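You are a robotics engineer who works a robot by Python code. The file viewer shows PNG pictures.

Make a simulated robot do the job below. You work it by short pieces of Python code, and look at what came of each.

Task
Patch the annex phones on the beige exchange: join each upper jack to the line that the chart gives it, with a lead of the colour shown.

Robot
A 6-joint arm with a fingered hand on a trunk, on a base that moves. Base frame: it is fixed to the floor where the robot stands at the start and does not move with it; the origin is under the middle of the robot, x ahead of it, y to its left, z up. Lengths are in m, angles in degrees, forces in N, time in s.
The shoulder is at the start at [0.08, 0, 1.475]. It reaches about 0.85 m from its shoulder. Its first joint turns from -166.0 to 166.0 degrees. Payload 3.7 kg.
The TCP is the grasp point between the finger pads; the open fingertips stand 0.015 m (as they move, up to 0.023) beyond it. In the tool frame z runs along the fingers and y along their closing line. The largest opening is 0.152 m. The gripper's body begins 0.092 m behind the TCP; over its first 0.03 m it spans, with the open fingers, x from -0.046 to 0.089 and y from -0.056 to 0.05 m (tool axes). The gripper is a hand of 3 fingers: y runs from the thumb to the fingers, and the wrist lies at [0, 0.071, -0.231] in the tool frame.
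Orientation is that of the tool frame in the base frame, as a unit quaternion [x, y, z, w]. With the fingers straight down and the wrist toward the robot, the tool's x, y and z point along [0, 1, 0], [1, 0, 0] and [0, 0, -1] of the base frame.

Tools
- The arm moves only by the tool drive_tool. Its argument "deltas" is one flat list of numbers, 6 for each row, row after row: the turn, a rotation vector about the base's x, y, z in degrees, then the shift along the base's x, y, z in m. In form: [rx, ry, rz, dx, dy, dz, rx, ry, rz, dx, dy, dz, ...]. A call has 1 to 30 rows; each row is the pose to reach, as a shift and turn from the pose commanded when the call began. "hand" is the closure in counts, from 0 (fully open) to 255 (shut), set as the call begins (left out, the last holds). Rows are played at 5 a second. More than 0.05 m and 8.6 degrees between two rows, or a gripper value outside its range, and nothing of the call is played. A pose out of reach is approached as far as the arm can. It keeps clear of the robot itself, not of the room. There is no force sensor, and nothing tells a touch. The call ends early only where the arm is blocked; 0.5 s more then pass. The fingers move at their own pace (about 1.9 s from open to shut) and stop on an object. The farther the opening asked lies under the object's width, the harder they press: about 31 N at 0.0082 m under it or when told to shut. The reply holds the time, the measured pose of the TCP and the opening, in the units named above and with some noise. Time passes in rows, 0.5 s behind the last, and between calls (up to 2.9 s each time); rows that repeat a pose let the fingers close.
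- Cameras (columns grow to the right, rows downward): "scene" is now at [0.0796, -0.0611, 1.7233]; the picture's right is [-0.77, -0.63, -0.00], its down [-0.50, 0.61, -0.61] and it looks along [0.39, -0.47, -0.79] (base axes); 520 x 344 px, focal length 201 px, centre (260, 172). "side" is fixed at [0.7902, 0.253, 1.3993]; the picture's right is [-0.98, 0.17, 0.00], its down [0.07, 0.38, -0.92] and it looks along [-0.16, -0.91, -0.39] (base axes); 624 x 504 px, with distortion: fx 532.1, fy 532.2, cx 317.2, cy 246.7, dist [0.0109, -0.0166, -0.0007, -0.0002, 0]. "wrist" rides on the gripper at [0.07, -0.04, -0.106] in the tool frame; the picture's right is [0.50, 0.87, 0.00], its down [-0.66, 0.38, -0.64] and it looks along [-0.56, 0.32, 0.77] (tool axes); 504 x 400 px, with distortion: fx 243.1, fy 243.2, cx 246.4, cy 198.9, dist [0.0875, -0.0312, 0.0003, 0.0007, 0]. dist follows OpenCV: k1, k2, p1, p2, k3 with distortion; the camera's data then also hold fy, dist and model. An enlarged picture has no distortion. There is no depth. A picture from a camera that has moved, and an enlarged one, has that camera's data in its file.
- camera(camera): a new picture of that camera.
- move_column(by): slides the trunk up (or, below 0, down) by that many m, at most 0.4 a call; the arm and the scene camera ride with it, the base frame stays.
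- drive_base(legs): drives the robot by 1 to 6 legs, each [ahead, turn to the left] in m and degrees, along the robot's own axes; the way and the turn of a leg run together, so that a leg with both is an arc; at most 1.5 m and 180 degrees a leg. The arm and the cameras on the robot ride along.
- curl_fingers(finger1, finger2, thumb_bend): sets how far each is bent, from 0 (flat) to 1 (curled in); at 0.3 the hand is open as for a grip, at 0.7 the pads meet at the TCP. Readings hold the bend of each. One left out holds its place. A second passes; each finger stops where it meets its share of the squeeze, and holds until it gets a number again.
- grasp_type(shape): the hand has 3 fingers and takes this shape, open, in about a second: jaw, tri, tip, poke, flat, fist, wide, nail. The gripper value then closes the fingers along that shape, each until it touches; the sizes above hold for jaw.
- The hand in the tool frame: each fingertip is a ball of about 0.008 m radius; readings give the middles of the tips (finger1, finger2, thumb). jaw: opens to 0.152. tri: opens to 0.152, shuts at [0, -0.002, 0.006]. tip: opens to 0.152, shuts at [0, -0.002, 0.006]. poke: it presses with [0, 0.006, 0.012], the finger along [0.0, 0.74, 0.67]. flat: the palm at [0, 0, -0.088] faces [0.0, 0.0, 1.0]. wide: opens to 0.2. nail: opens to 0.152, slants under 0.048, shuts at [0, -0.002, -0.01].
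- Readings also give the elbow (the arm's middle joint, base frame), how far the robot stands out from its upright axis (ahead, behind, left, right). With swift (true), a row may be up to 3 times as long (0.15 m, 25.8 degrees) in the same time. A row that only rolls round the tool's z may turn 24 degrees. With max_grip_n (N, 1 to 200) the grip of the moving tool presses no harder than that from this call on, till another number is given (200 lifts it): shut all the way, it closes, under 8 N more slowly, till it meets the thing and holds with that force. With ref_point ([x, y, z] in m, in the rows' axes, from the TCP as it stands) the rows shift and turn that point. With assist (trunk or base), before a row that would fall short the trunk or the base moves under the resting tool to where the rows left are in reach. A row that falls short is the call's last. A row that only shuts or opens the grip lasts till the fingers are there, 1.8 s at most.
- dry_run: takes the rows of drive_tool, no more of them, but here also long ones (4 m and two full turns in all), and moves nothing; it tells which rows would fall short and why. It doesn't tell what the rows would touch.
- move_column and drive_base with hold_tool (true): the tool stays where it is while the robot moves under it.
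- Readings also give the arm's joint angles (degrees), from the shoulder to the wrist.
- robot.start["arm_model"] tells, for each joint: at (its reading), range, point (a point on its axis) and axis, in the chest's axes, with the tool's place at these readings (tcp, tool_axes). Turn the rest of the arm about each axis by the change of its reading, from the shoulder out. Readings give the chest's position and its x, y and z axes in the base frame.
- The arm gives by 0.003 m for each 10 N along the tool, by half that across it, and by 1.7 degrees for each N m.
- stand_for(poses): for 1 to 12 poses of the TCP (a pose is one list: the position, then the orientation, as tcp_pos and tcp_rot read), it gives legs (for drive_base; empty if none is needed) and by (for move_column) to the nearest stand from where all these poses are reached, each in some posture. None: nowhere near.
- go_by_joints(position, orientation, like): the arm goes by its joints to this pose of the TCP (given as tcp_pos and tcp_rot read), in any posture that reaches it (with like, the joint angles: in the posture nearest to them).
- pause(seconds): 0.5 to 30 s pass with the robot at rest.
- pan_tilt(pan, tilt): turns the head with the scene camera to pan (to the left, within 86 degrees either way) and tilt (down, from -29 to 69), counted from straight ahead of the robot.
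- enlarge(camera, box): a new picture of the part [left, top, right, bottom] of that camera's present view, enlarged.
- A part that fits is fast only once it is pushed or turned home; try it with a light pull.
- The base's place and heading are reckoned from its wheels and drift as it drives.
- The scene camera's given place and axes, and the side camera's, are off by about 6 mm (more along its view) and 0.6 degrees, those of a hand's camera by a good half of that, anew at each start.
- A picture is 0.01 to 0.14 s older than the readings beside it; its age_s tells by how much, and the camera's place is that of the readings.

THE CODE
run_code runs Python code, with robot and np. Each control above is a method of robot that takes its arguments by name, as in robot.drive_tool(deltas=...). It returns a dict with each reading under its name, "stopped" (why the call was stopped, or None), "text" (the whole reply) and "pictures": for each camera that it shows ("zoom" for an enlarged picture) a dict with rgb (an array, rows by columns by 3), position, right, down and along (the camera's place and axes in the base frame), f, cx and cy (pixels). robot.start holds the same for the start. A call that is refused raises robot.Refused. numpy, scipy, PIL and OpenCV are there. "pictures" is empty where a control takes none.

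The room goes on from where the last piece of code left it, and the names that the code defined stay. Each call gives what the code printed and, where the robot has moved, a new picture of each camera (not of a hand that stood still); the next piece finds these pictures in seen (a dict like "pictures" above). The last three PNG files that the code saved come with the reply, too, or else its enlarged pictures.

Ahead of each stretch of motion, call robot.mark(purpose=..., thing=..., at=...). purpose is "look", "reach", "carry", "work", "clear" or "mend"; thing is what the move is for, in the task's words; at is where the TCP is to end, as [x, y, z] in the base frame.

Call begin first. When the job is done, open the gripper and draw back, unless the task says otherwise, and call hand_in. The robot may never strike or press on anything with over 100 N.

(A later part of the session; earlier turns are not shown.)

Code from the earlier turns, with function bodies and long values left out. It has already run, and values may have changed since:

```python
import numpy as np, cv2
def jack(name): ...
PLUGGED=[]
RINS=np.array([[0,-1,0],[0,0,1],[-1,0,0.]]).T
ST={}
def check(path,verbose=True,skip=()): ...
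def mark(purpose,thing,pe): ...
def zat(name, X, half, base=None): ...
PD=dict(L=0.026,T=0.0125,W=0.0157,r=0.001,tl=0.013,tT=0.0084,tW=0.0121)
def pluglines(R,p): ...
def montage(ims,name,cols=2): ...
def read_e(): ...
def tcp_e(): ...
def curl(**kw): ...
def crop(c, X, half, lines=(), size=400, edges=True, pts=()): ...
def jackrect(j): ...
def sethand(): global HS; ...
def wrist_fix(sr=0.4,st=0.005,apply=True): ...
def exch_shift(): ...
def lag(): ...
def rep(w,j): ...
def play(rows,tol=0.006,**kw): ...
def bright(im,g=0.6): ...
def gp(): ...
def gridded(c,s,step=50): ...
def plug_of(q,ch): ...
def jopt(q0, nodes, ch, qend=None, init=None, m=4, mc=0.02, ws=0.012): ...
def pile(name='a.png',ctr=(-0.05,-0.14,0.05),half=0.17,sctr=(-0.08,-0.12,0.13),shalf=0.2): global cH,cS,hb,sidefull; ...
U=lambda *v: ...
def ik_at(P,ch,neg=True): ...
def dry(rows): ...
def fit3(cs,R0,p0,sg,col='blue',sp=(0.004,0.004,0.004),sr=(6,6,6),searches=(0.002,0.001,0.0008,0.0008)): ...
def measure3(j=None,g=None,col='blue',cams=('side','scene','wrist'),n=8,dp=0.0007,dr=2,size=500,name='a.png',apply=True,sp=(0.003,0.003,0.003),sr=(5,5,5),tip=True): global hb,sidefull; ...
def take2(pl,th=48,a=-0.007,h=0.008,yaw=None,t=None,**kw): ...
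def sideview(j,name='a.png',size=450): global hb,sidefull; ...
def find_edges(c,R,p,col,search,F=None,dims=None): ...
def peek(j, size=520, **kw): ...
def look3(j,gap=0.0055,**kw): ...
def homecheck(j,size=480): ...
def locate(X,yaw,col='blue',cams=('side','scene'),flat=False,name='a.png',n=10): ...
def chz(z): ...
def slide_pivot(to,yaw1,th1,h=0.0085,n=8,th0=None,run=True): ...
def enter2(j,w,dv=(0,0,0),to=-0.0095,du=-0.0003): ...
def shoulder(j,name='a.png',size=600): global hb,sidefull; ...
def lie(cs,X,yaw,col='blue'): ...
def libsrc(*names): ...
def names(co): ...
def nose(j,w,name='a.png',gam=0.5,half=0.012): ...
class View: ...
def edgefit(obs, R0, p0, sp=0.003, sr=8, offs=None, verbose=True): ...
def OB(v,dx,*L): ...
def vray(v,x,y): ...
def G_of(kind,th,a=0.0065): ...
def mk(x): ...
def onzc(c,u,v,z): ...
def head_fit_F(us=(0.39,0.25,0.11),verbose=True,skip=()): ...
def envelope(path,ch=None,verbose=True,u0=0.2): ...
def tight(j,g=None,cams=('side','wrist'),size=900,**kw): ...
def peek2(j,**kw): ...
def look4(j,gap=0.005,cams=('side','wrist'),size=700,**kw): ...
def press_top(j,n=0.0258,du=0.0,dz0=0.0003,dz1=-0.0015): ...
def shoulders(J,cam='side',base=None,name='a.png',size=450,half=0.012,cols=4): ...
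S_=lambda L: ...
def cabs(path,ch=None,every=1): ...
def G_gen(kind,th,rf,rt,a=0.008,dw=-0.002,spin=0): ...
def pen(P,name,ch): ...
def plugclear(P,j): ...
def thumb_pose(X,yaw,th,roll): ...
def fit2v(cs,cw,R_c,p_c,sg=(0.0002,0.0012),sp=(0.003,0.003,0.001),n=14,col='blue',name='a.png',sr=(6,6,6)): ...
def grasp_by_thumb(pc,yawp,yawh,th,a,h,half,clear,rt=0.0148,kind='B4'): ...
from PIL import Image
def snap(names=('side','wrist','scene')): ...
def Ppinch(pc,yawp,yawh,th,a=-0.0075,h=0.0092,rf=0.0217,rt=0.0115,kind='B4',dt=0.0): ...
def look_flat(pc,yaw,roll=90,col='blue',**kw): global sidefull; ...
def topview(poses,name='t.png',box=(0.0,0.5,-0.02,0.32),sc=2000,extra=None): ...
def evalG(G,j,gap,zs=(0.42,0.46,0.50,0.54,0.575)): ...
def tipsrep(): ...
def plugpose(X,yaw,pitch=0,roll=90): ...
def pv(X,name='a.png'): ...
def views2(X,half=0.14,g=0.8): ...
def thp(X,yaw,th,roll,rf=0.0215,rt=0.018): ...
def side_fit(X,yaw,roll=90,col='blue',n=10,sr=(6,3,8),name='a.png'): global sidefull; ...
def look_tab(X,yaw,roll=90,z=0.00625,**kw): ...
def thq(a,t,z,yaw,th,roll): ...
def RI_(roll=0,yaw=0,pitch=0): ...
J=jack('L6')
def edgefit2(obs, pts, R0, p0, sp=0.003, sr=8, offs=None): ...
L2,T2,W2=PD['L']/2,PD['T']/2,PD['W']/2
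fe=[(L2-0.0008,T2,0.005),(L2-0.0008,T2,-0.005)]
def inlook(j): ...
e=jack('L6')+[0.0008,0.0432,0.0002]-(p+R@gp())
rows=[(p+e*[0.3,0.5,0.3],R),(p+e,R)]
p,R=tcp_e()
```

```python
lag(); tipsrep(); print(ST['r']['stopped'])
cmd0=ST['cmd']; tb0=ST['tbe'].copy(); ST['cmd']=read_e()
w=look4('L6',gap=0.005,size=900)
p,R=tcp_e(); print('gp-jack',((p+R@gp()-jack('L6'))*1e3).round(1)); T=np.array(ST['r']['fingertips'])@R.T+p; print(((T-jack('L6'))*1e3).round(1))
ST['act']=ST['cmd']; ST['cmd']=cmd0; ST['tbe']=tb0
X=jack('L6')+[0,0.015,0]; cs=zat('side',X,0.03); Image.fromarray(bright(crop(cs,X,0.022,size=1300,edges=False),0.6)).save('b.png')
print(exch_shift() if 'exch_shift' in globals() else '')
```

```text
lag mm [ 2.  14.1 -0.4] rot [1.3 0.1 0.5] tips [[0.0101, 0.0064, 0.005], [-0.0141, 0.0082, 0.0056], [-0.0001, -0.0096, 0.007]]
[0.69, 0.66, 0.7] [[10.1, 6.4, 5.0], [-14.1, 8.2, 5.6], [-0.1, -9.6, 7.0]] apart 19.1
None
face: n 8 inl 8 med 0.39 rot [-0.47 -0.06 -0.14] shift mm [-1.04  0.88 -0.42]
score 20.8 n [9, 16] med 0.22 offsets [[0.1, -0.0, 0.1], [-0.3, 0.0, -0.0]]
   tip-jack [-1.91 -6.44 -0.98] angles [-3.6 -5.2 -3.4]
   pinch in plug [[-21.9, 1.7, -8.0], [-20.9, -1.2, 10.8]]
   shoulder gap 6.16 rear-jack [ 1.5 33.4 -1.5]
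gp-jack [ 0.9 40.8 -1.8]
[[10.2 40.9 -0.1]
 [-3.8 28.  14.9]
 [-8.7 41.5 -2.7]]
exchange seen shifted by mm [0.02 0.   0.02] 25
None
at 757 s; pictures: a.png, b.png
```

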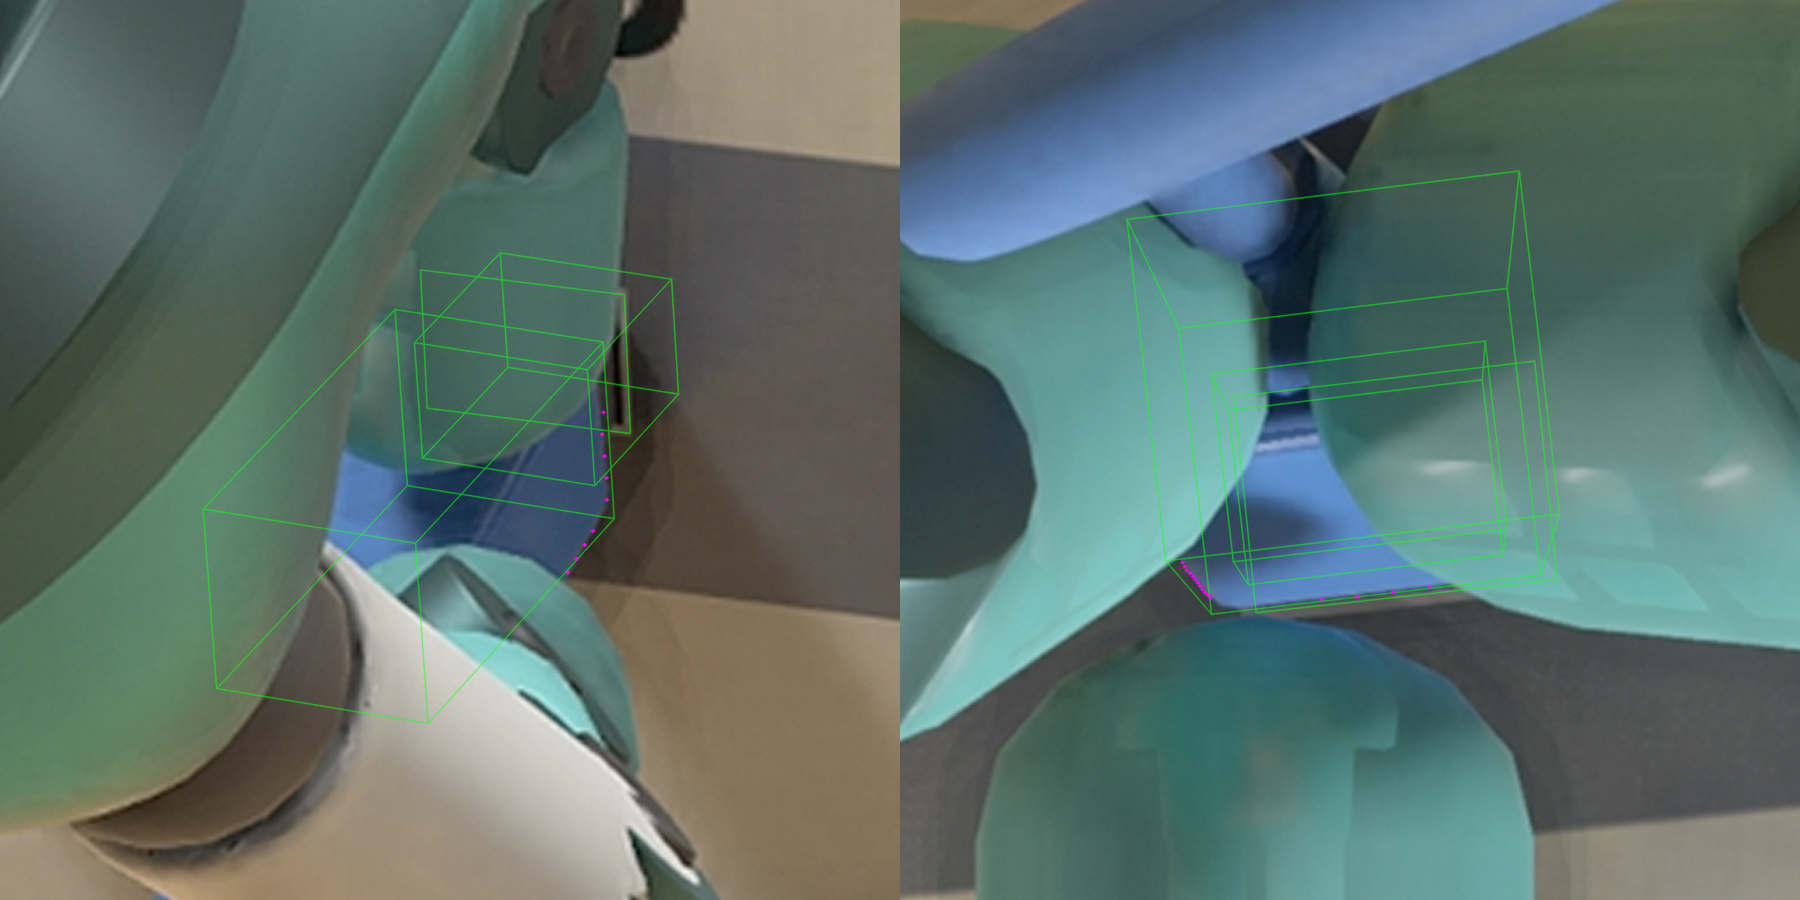

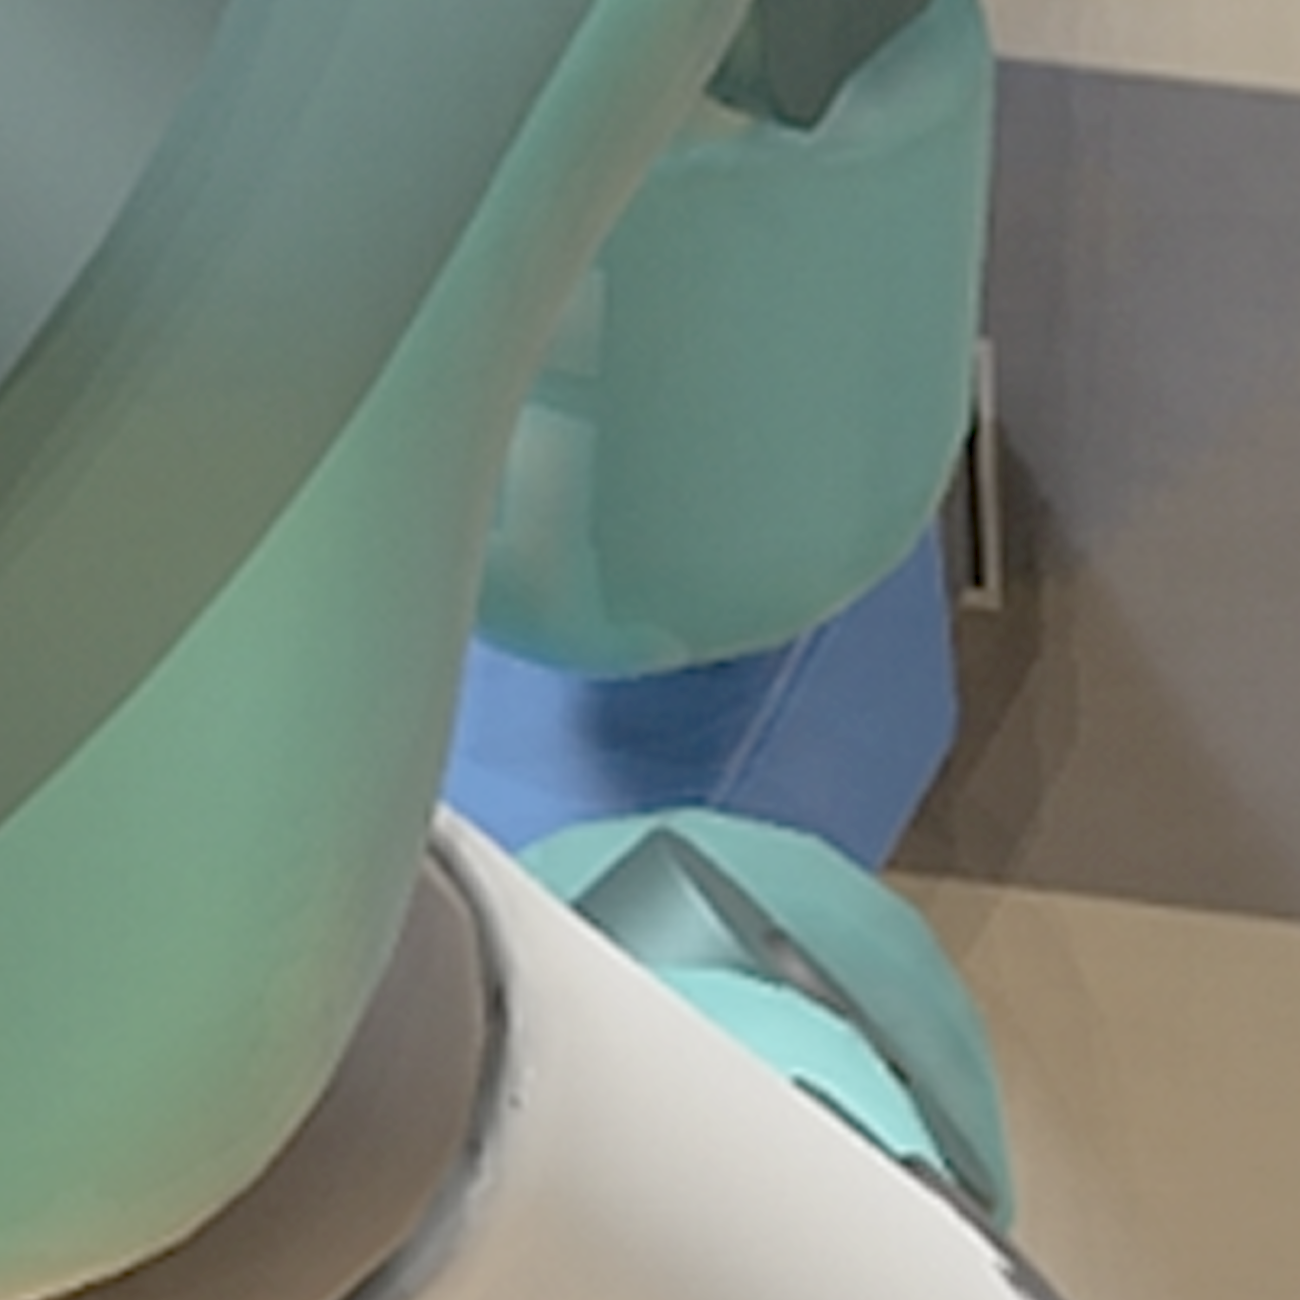

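```python
cmd0=ST['cmd']; ST['cmd']=ST['act']
X=jack('L6')+[0,0.025,-0.002]; cw=zat('wrist',X,0.016); VW=View(cw,X,0.014,1400)
Image.fromarray(bright(crop(cw,X,0.014,size=1400,edges=False),0.5)).save('a.png')
ST['cmd']=cmd0
Xs=jack('L6')+[0,0.015,0]; VS=View(cs,Xs,0.022,1300)
print(VS.proj(np.array([J+[-0.0064,0,-0.00455]])).round(), VW.proj(np.array([J+[-0.0071,0,0.00525],J+[0.0071,0,0.00525]])).round())
```

```text
[[984. 591.]] [[ 555. 1156.]
 [1158. 1090.]]
at 757 s; pictures: a.png
```

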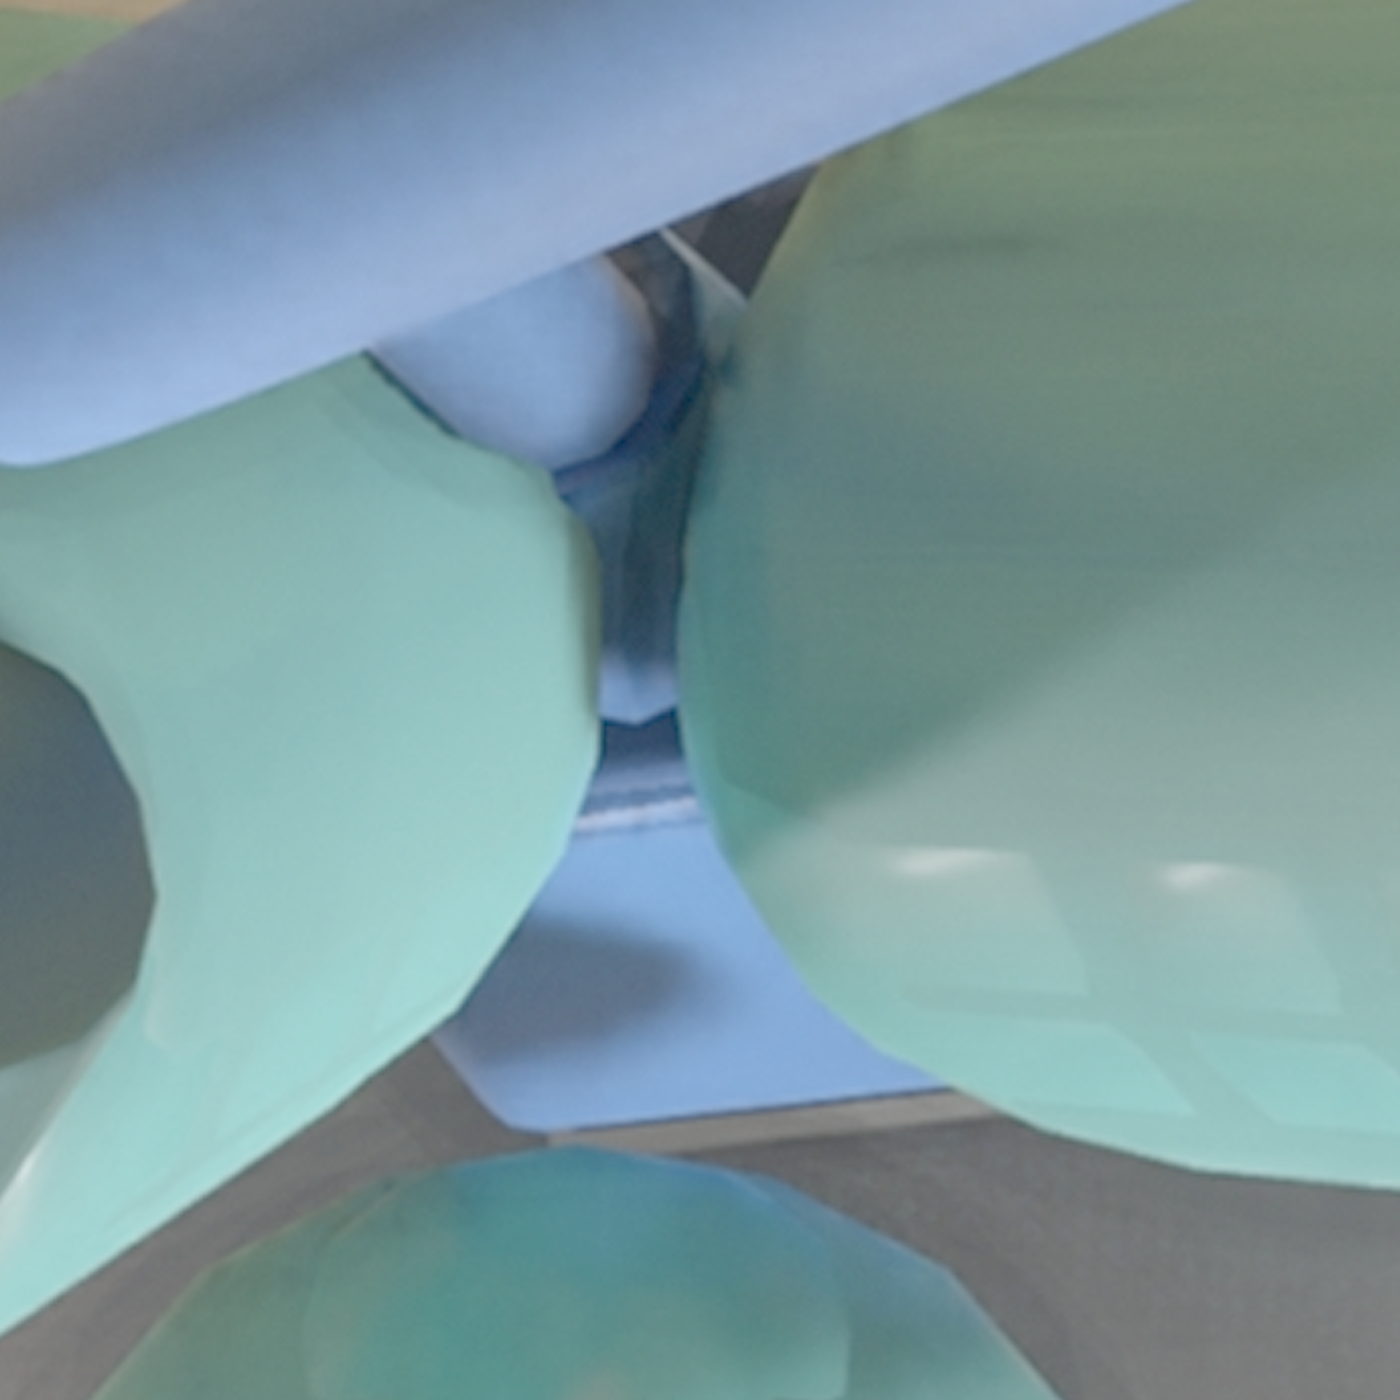

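```python
obs=OB(VW,-4,(fe,(560,1130),(750,1110),(930,1089)),('-++,+++',(435,1042),(500,1120)),('-++,-+-',(590,805),(690,793)))
obs+=OB(VS,0,('-++,+++',(720,797),(805,642)),('+++,+-+',(938,530),(957,705)),('--+,+-+',(948,755),(885,865)))
pts=[(VW,(L2-0.0008,T2,W2-0.001),np.array([540,1132]),0.3,(0,)),(VW,(-L2,0.0042,0),np.array([640,722]),0.15,(0,))]
ST['RI']=RINS
w2=edgefit2(obs,pts,RINS,jack('L6')+[0,0.02,0],offs=[0.0002,0.0001]); rep(w2,'L6'); print(w2[0].round(3))
print('rear',((w2[1]-w2[0][:,0]*L2-J)*1e3).round(1),'front',((w2[1]+w2[0][:,0]*L2-J)*1e3).round(1))
montage([bright(crop(cw,X,0.014,pluglines(*w2)+jackrect('L6'),size=900,edges=False),0.55),bright(crop(cs,Xs,0.022,pluglines(*w2)+jackrect('L6'),size=900,edges=False),0.6)],'a.png')
```

```text
res [-0.3  0.3  0.6  0.1 -0.5 -0.2  0.   0.1 -0.6 -0.4  0.6  0.6  0.3 -0.   0.1] offs [-0.1  0.  -0.   0.  -0.   0. ] sd deg/mm [0.7 0.4 0.3 0.1 0.5 0.2]
   tip-jack [-0.43 -6.57  0.99] angles [-1.1 -0.2  8.9]
[[-0.002  0.019 -1.   ]
 [-0.988  0.155  0.005]
 [ 0.155  0.988  0.019]]
rear [-0.4 32.9 -5.2] front [-0.4  6.  -1. ]
at 757 s; pictures: a.png
```

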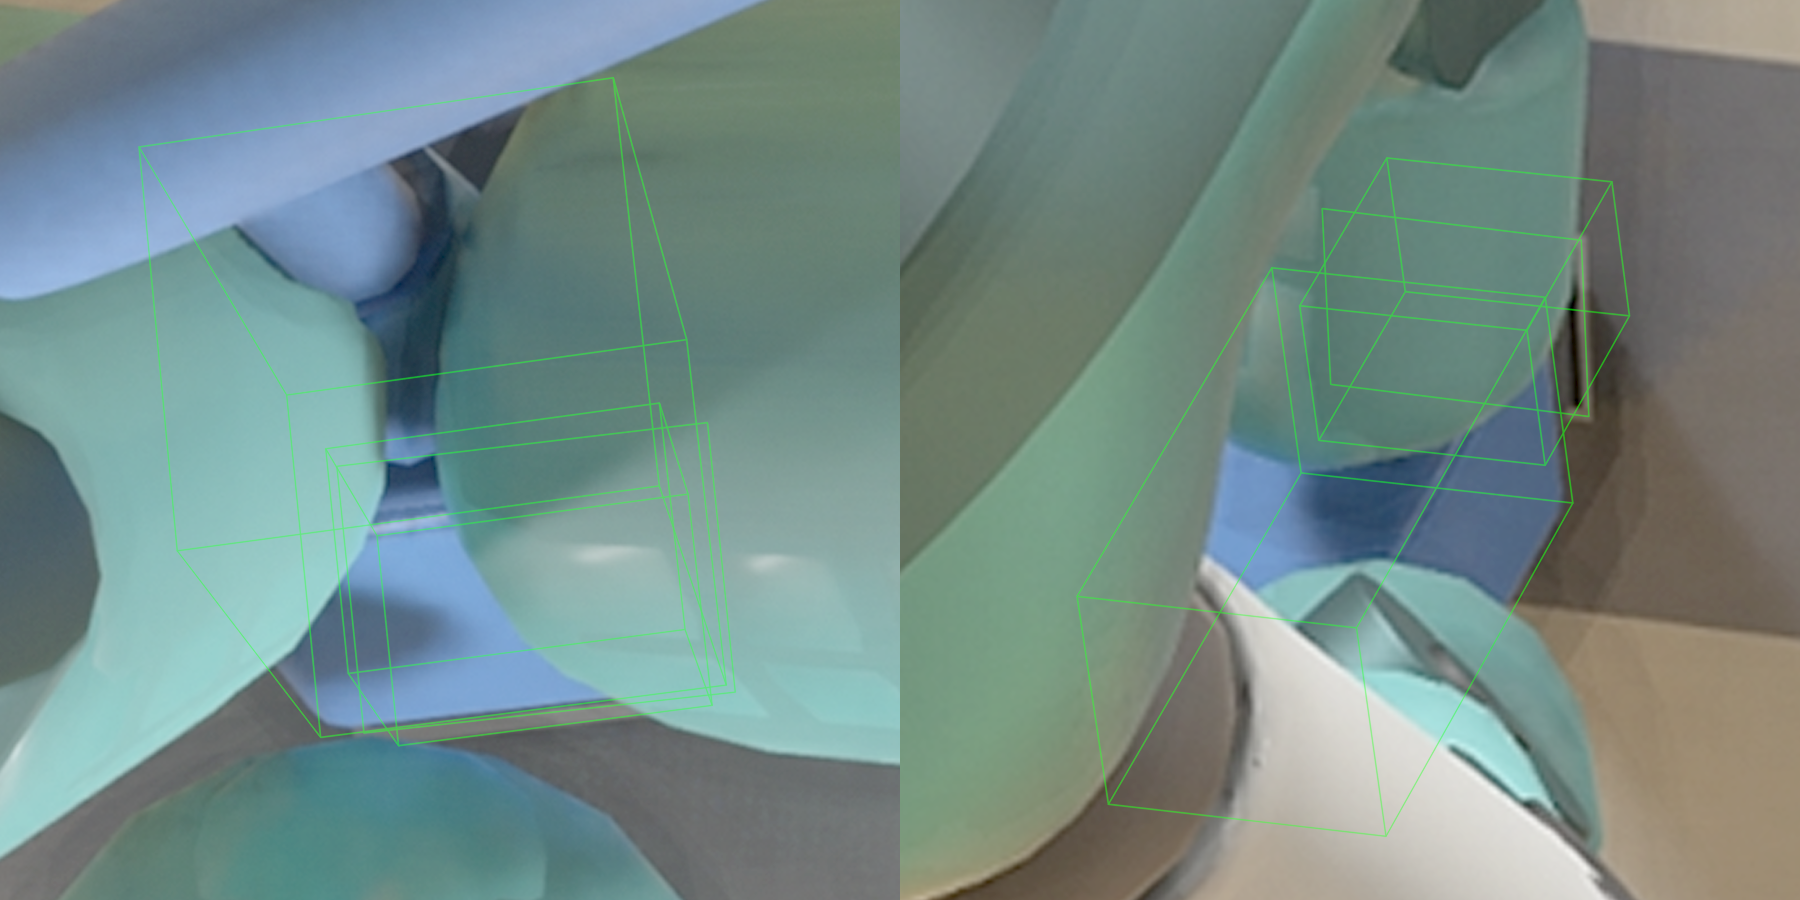

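```python
p,R=tcp_e()
mark('mend','blue lead for 403-L6: level the wedged plug and press home',p+[0,0,0.0053])
rows=[(p+[0.0003,0.0085,0.0005],R),(p+[0.0005,0.0087,0.003],R),(p+[0.0006,0.0085,0.0053],R),(p+[0.0006,0.006,0.0056],R),(p+[0.0005,0.003,0.0055],R)]
print(check(rows)[0]); play(rows,tol=0.014); lag(); tipsrep()
def presslook(j):
    global cw,cs,VW,VS
    cmd0=ST['cmd']; tb0=ST['tbe'].copy(); ST['cmd']=read_e(); wrist_fix(sr=0.5,st=0.003)
    p,R=tcp_e(); print('gp-jack',((p+R@gp()-jack(j))*1e3).round(1),'cmd',((cmd0[0]+cmd0[1]@gp()-jack(j))*1e3).round(1)); ST['act']=ST['cmd']
    X=jack(j)+[0,0.022,0]; cw=zat('wrist',X,0.018); VW=View(cw,X,0.016,900); Xs=jack(j)+[0,0.012,0]; cs=zat('side',Xs,0.03); VS=View(cs,Xs,0.02,900)
    L=pluglines(RINS,jack(j)+[0,PD['L']/2,0])[:12]
    montage([bright(crop(cw,X,0.016,L,size=900,edges=False),0.5),bright(crop(cs,Xs,0.02,L,size=900,edges=False),0.6)],'a.png')
    ST['cmd']=cmd0; ST['tbe']=tb0
presslook('L6')
```

```text
ok qmin [ -9.  23.  74. -35. -87. -25.] qmax [ -9.  24.  76. -35. -86. -24.] end [ -9.  24.  74. -35. -86. -24.] jump 1.6 {'table': 52, 'exch': 8, 'chart': 228, 'plugs': -4}
True
lag mm [ 0.   6.3 -1.1] rot [0.8 0.  0.3] tips [[0.0101, 0.006, 0.0058], [-0.0141, 0.0082, 0.0056], [-0.0001, -0.0096, 0.007]]
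[0.69, 0.66, 0.7] [[10.1, 6.0, 5.8], [-14.1, 8.2, 5.6], [-0.1, -9.6, 7.0]] apart 18.7
face: n 7 inl 7 med 0.65 rot [-0.3  -0.08 -0.11] shift mm [-0.1   0.3  -0.48]
gp-jack [ 0.5 35.5  2.5] cmd [ 0.8 28.8  3.5]
at 759 s; pictures: scene, wrist, side, a.png
```

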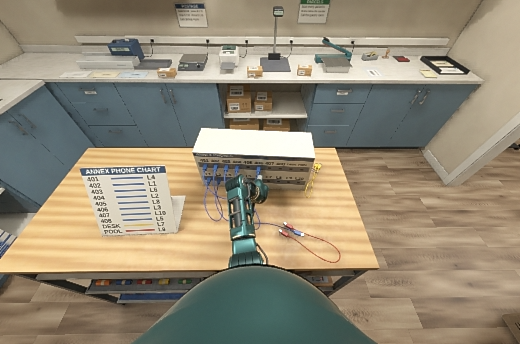

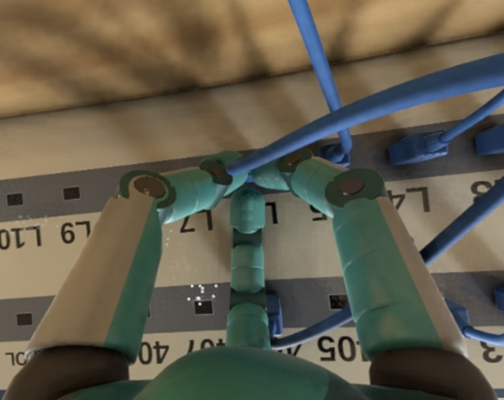

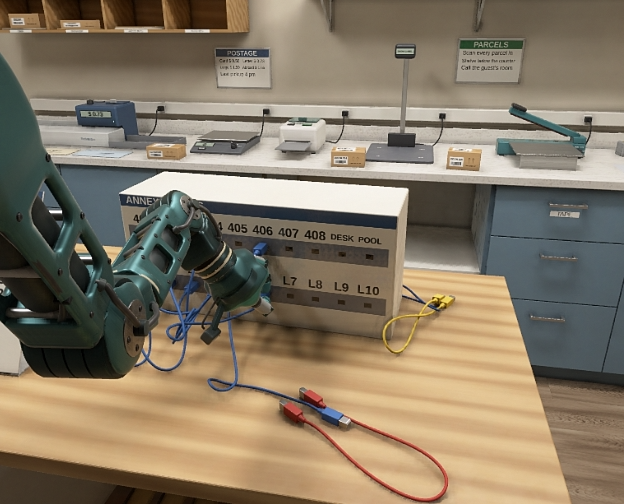

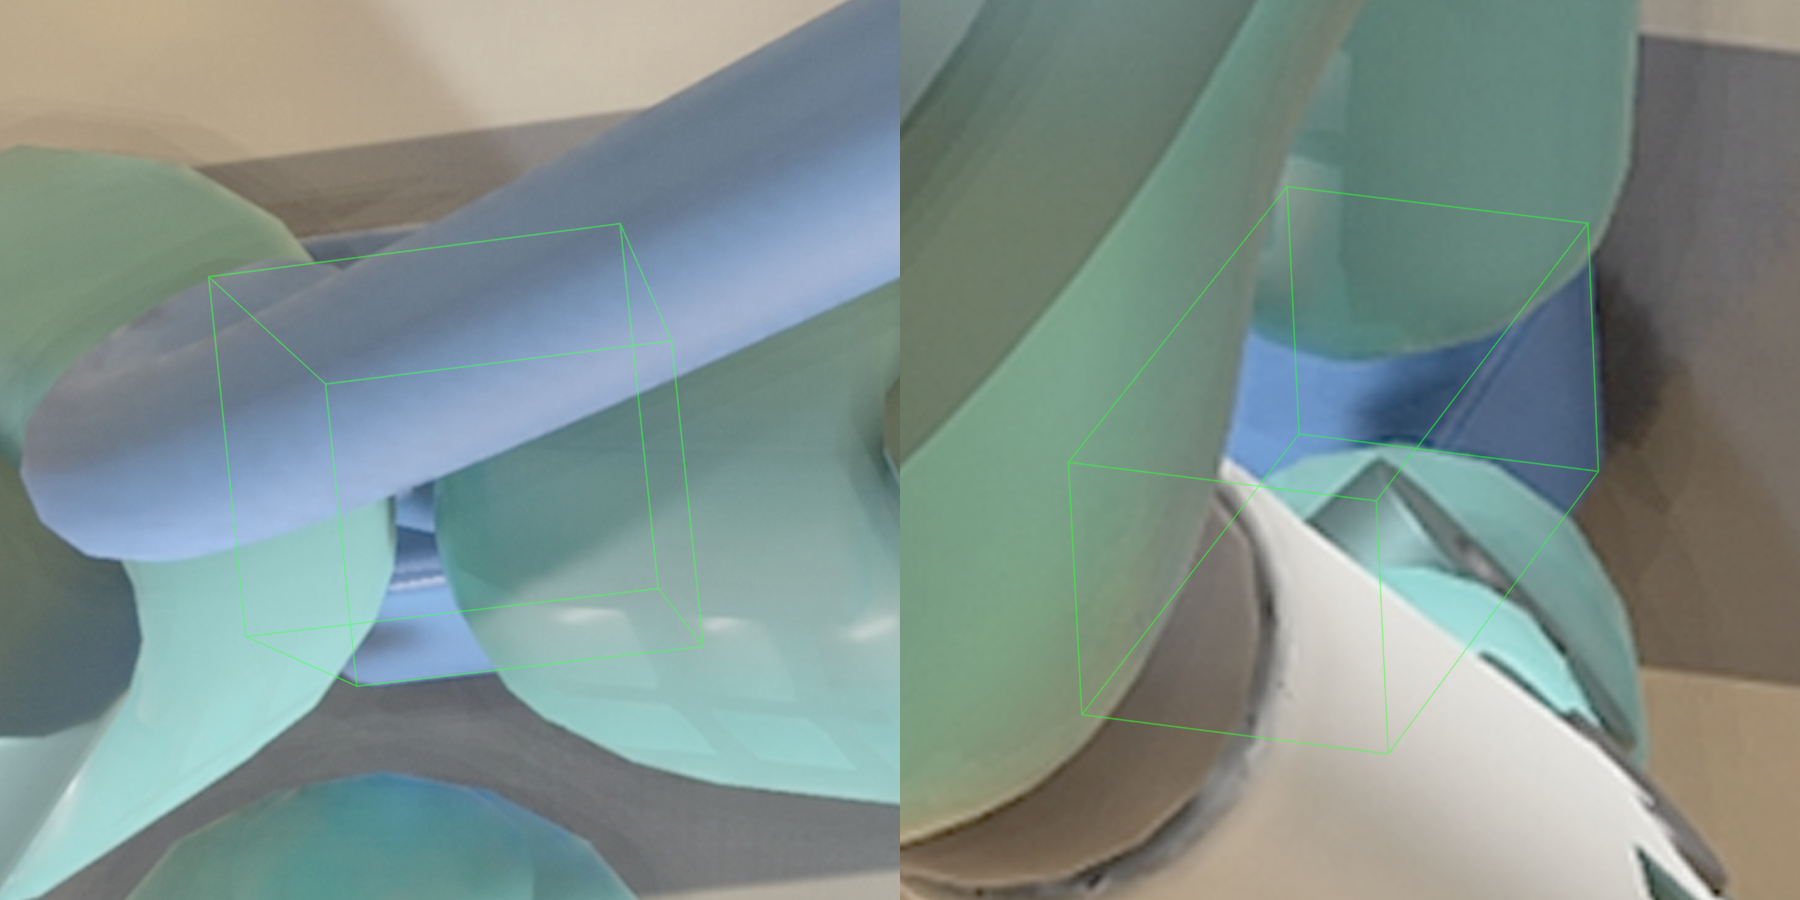

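```python
p,R=tcp_e()
mark('work','blue lead for 403-L6: press home in L6',p+[0,-0.003,0.001])
play([(p+[0.0002,-0.0015,0.0008],R),(p+[0.0002,-0.003,0.001],R)],tol=0.014); lag(); tipsrep(); presslook('L6'); shoulder('L6','b.png')
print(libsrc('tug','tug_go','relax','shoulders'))
```

```text
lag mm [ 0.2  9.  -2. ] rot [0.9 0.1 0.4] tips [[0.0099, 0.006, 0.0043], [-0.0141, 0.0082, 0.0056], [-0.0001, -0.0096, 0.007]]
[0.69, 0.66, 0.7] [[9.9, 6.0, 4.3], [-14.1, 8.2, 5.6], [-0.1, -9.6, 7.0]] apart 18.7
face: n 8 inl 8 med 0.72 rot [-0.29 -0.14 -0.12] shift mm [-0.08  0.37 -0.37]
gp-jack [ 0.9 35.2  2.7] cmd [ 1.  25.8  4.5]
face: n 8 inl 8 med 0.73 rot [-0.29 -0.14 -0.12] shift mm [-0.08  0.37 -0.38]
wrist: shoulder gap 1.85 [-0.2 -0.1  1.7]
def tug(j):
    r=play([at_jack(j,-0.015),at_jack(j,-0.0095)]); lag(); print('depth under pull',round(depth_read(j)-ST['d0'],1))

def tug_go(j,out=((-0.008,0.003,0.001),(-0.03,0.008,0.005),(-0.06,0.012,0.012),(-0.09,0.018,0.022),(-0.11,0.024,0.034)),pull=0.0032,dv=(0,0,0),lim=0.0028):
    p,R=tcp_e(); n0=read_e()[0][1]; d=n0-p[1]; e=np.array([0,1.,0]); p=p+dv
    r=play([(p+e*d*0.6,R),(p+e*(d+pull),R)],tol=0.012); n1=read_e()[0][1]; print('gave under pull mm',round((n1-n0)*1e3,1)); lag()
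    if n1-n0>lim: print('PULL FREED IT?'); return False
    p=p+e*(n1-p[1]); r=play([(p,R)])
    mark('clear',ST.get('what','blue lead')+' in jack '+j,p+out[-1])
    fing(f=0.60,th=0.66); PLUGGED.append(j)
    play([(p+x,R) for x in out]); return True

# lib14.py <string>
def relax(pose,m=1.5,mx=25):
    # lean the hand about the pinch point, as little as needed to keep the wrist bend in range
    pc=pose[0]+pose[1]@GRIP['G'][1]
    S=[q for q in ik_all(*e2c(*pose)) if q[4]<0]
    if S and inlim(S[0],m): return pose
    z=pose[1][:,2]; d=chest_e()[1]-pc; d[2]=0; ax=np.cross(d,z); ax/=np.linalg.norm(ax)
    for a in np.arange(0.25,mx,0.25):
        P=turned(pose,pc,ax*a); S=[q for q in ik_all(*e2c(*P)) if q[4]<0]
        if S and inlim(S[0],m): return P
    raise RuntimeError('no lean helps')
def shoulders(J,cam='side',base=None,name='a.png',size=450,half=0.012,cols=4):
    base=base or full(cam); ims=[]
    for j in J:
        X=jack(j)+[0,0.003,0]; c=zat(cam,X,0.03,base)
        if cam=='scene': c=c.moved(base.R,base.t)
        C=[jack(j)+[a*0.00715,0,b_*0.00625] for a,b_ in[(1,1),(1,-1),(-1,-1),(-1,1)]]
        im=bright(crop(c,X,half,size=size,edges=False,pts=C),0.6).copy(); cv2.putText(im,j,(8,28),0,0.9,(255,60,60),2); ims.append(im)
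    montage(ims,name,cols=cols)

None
at 760 s; pictures: scene, wrist, side, a.png, b.png
```

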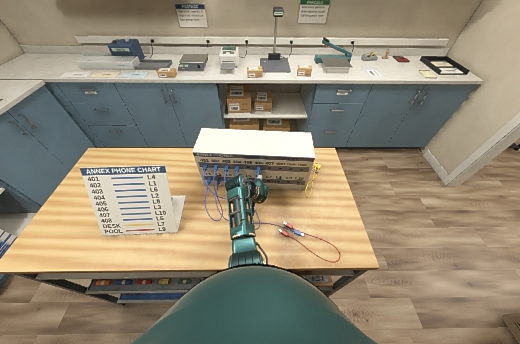

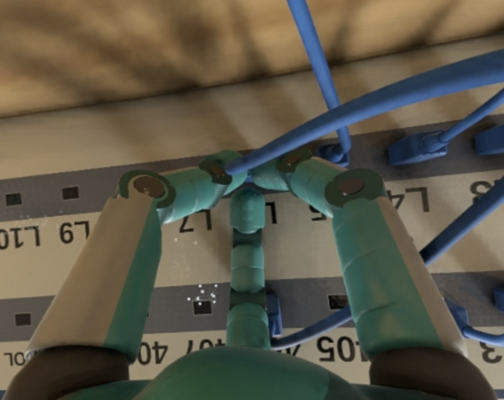

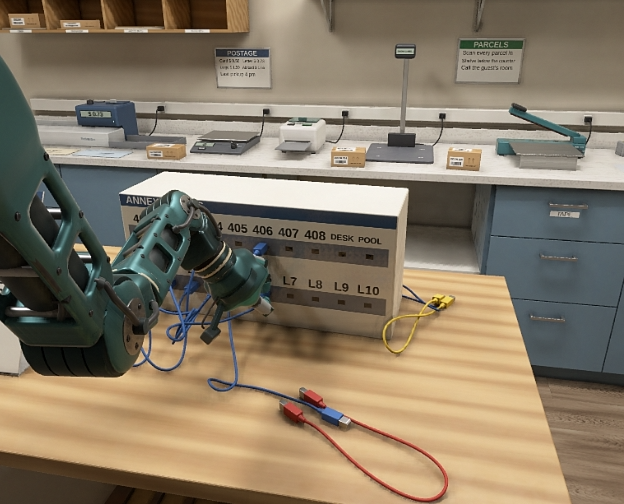

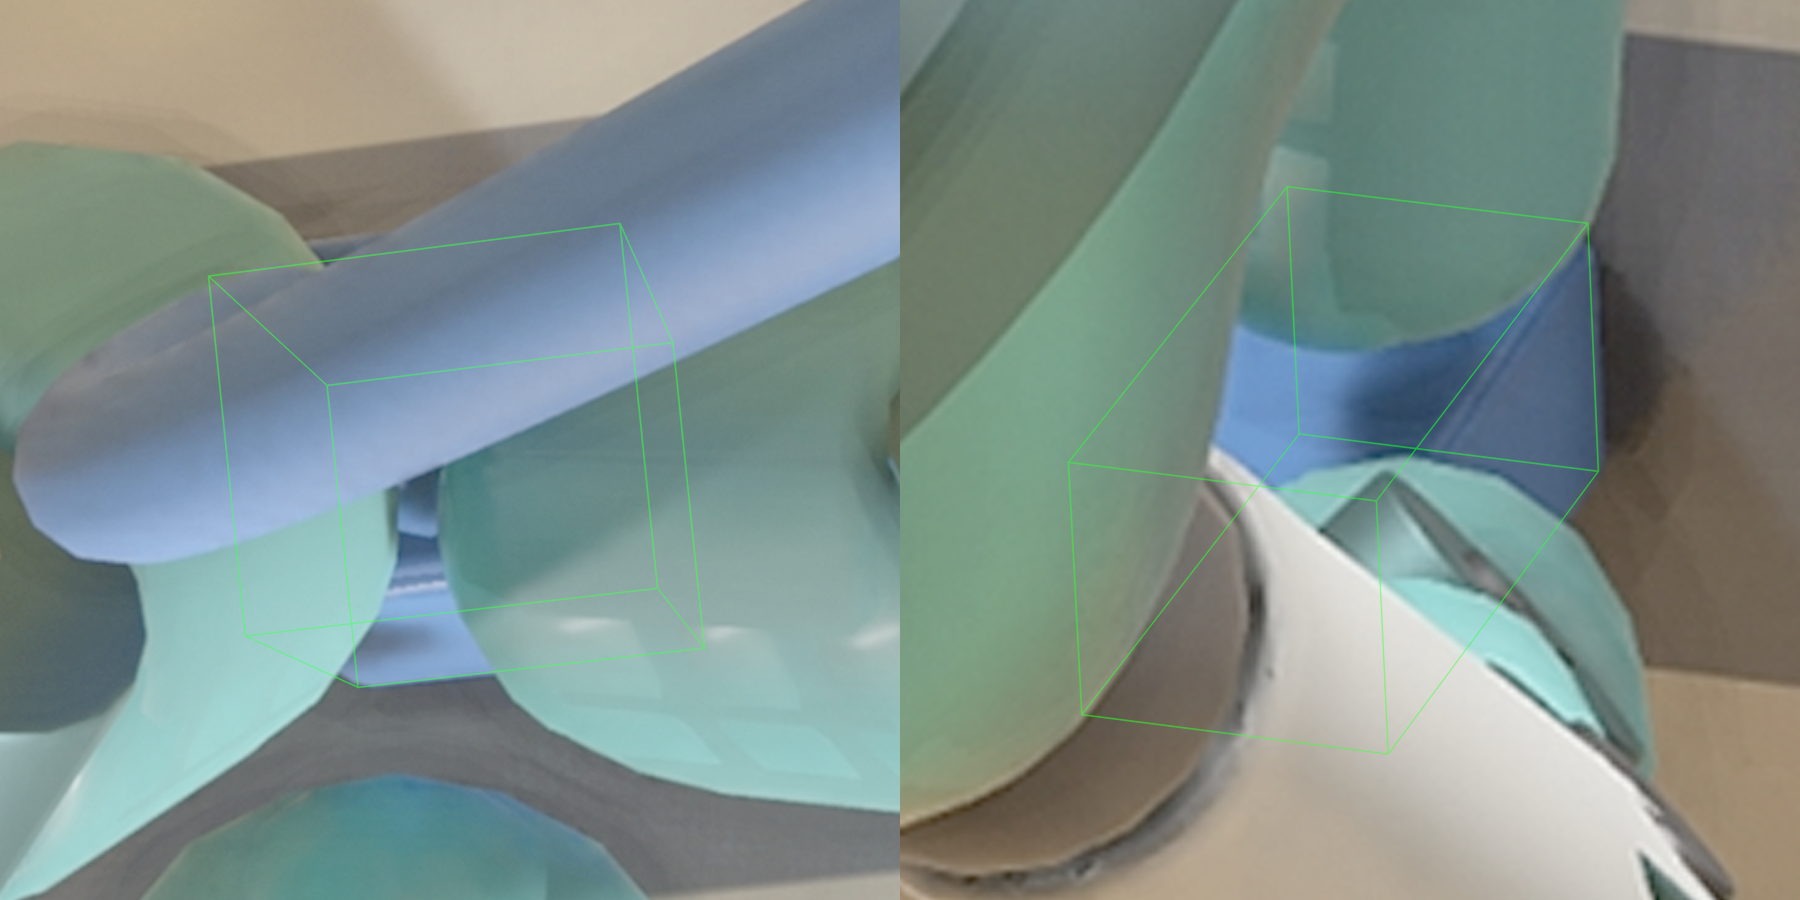

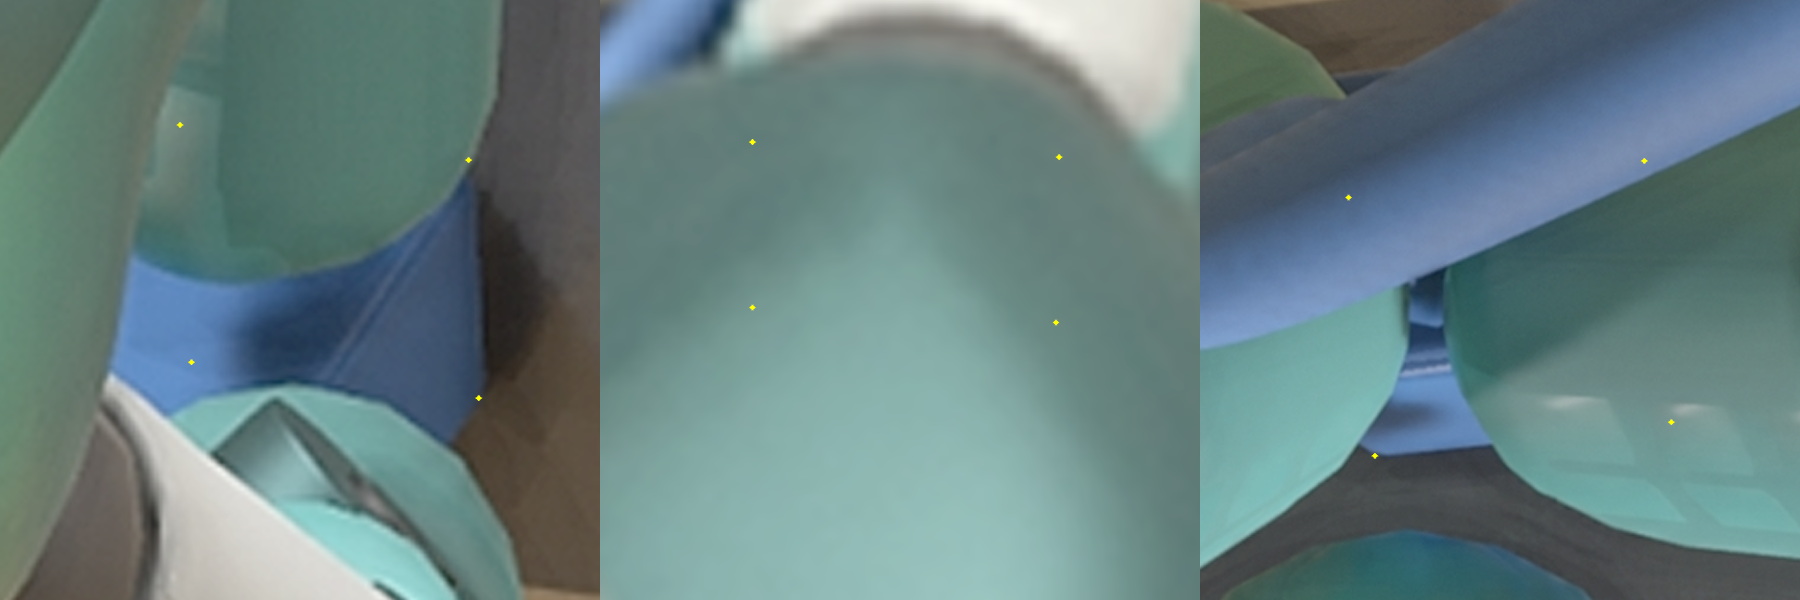

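```python
p,R=tcp_e()
play([(p+[0,0.006,-0.0012],R),(p+[0,0.0115,-0.0018],R)],tol=0.012); lag()
mark('clear','blue lead for 403-L6 in jack L6',p+[-0.05,0.09,0.03])
curl(finger1=0.612,thumb_bend=0.665); sethand(); PLUGGED.append('L6')
wrist_fix(sr=0.25,st=0.003); w=look4('L6',gap=0.0003,size=800)
p,R=tcp_e()
rows=[(p+d,R) for d in np.array([(-0.001,0.008,0.005),(-0.006,0.02,0.012),(-0.02,0.04,0.02),(-0.04,0.06,0.03)])]
print(check(rows)[0])
```

```text
lag mm [-0.3  0.5 -0.5] rot [ 0.4 -0.1  0.3] tips [[0.0088, 0.005, 0.0058], [-0.0141, 0.0082, 0.0056], [-0.0001, -0.0096, 0.007]]
face: n 9 inl 9 med 0.75 rot [-0.01 -0.12  0.1 ] shift mm [-1.78 -2.15 -0.98]
face: n 8 inl 8 med 0.57 rot [ 0.12  0.05 -0.1 ] shift mm [0.28 0.21 0.35]
score 29.5 n [11, 22] med 0.22 offsets [[0.1, 0.0, 0.1], [-0.1, -0.0, -0.1]]
   tip-jack [  0.05 -12.9    0.69] angles [-0.5  1.1  2. ]
   pinch in plug [[-23.6, 0.7, -23.1], [-26.6, -1.1, 13.5]]
   shoulder gap -0.22 rear-jack [-0.8 27.1 -0.7]
ok qmin [ -9.  11.  82. -35. -95. -35.] qmax [ -5.  20. 101. -34. -89. -26.] end [ -5.  11. 101. -34. -95. -35.] jump 7.1 {'table': 58, 'exch': 23, 'chart': 234, 'plugs': 0}
True
at 761 s; pictures: scene, wrist, side, a.png
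```

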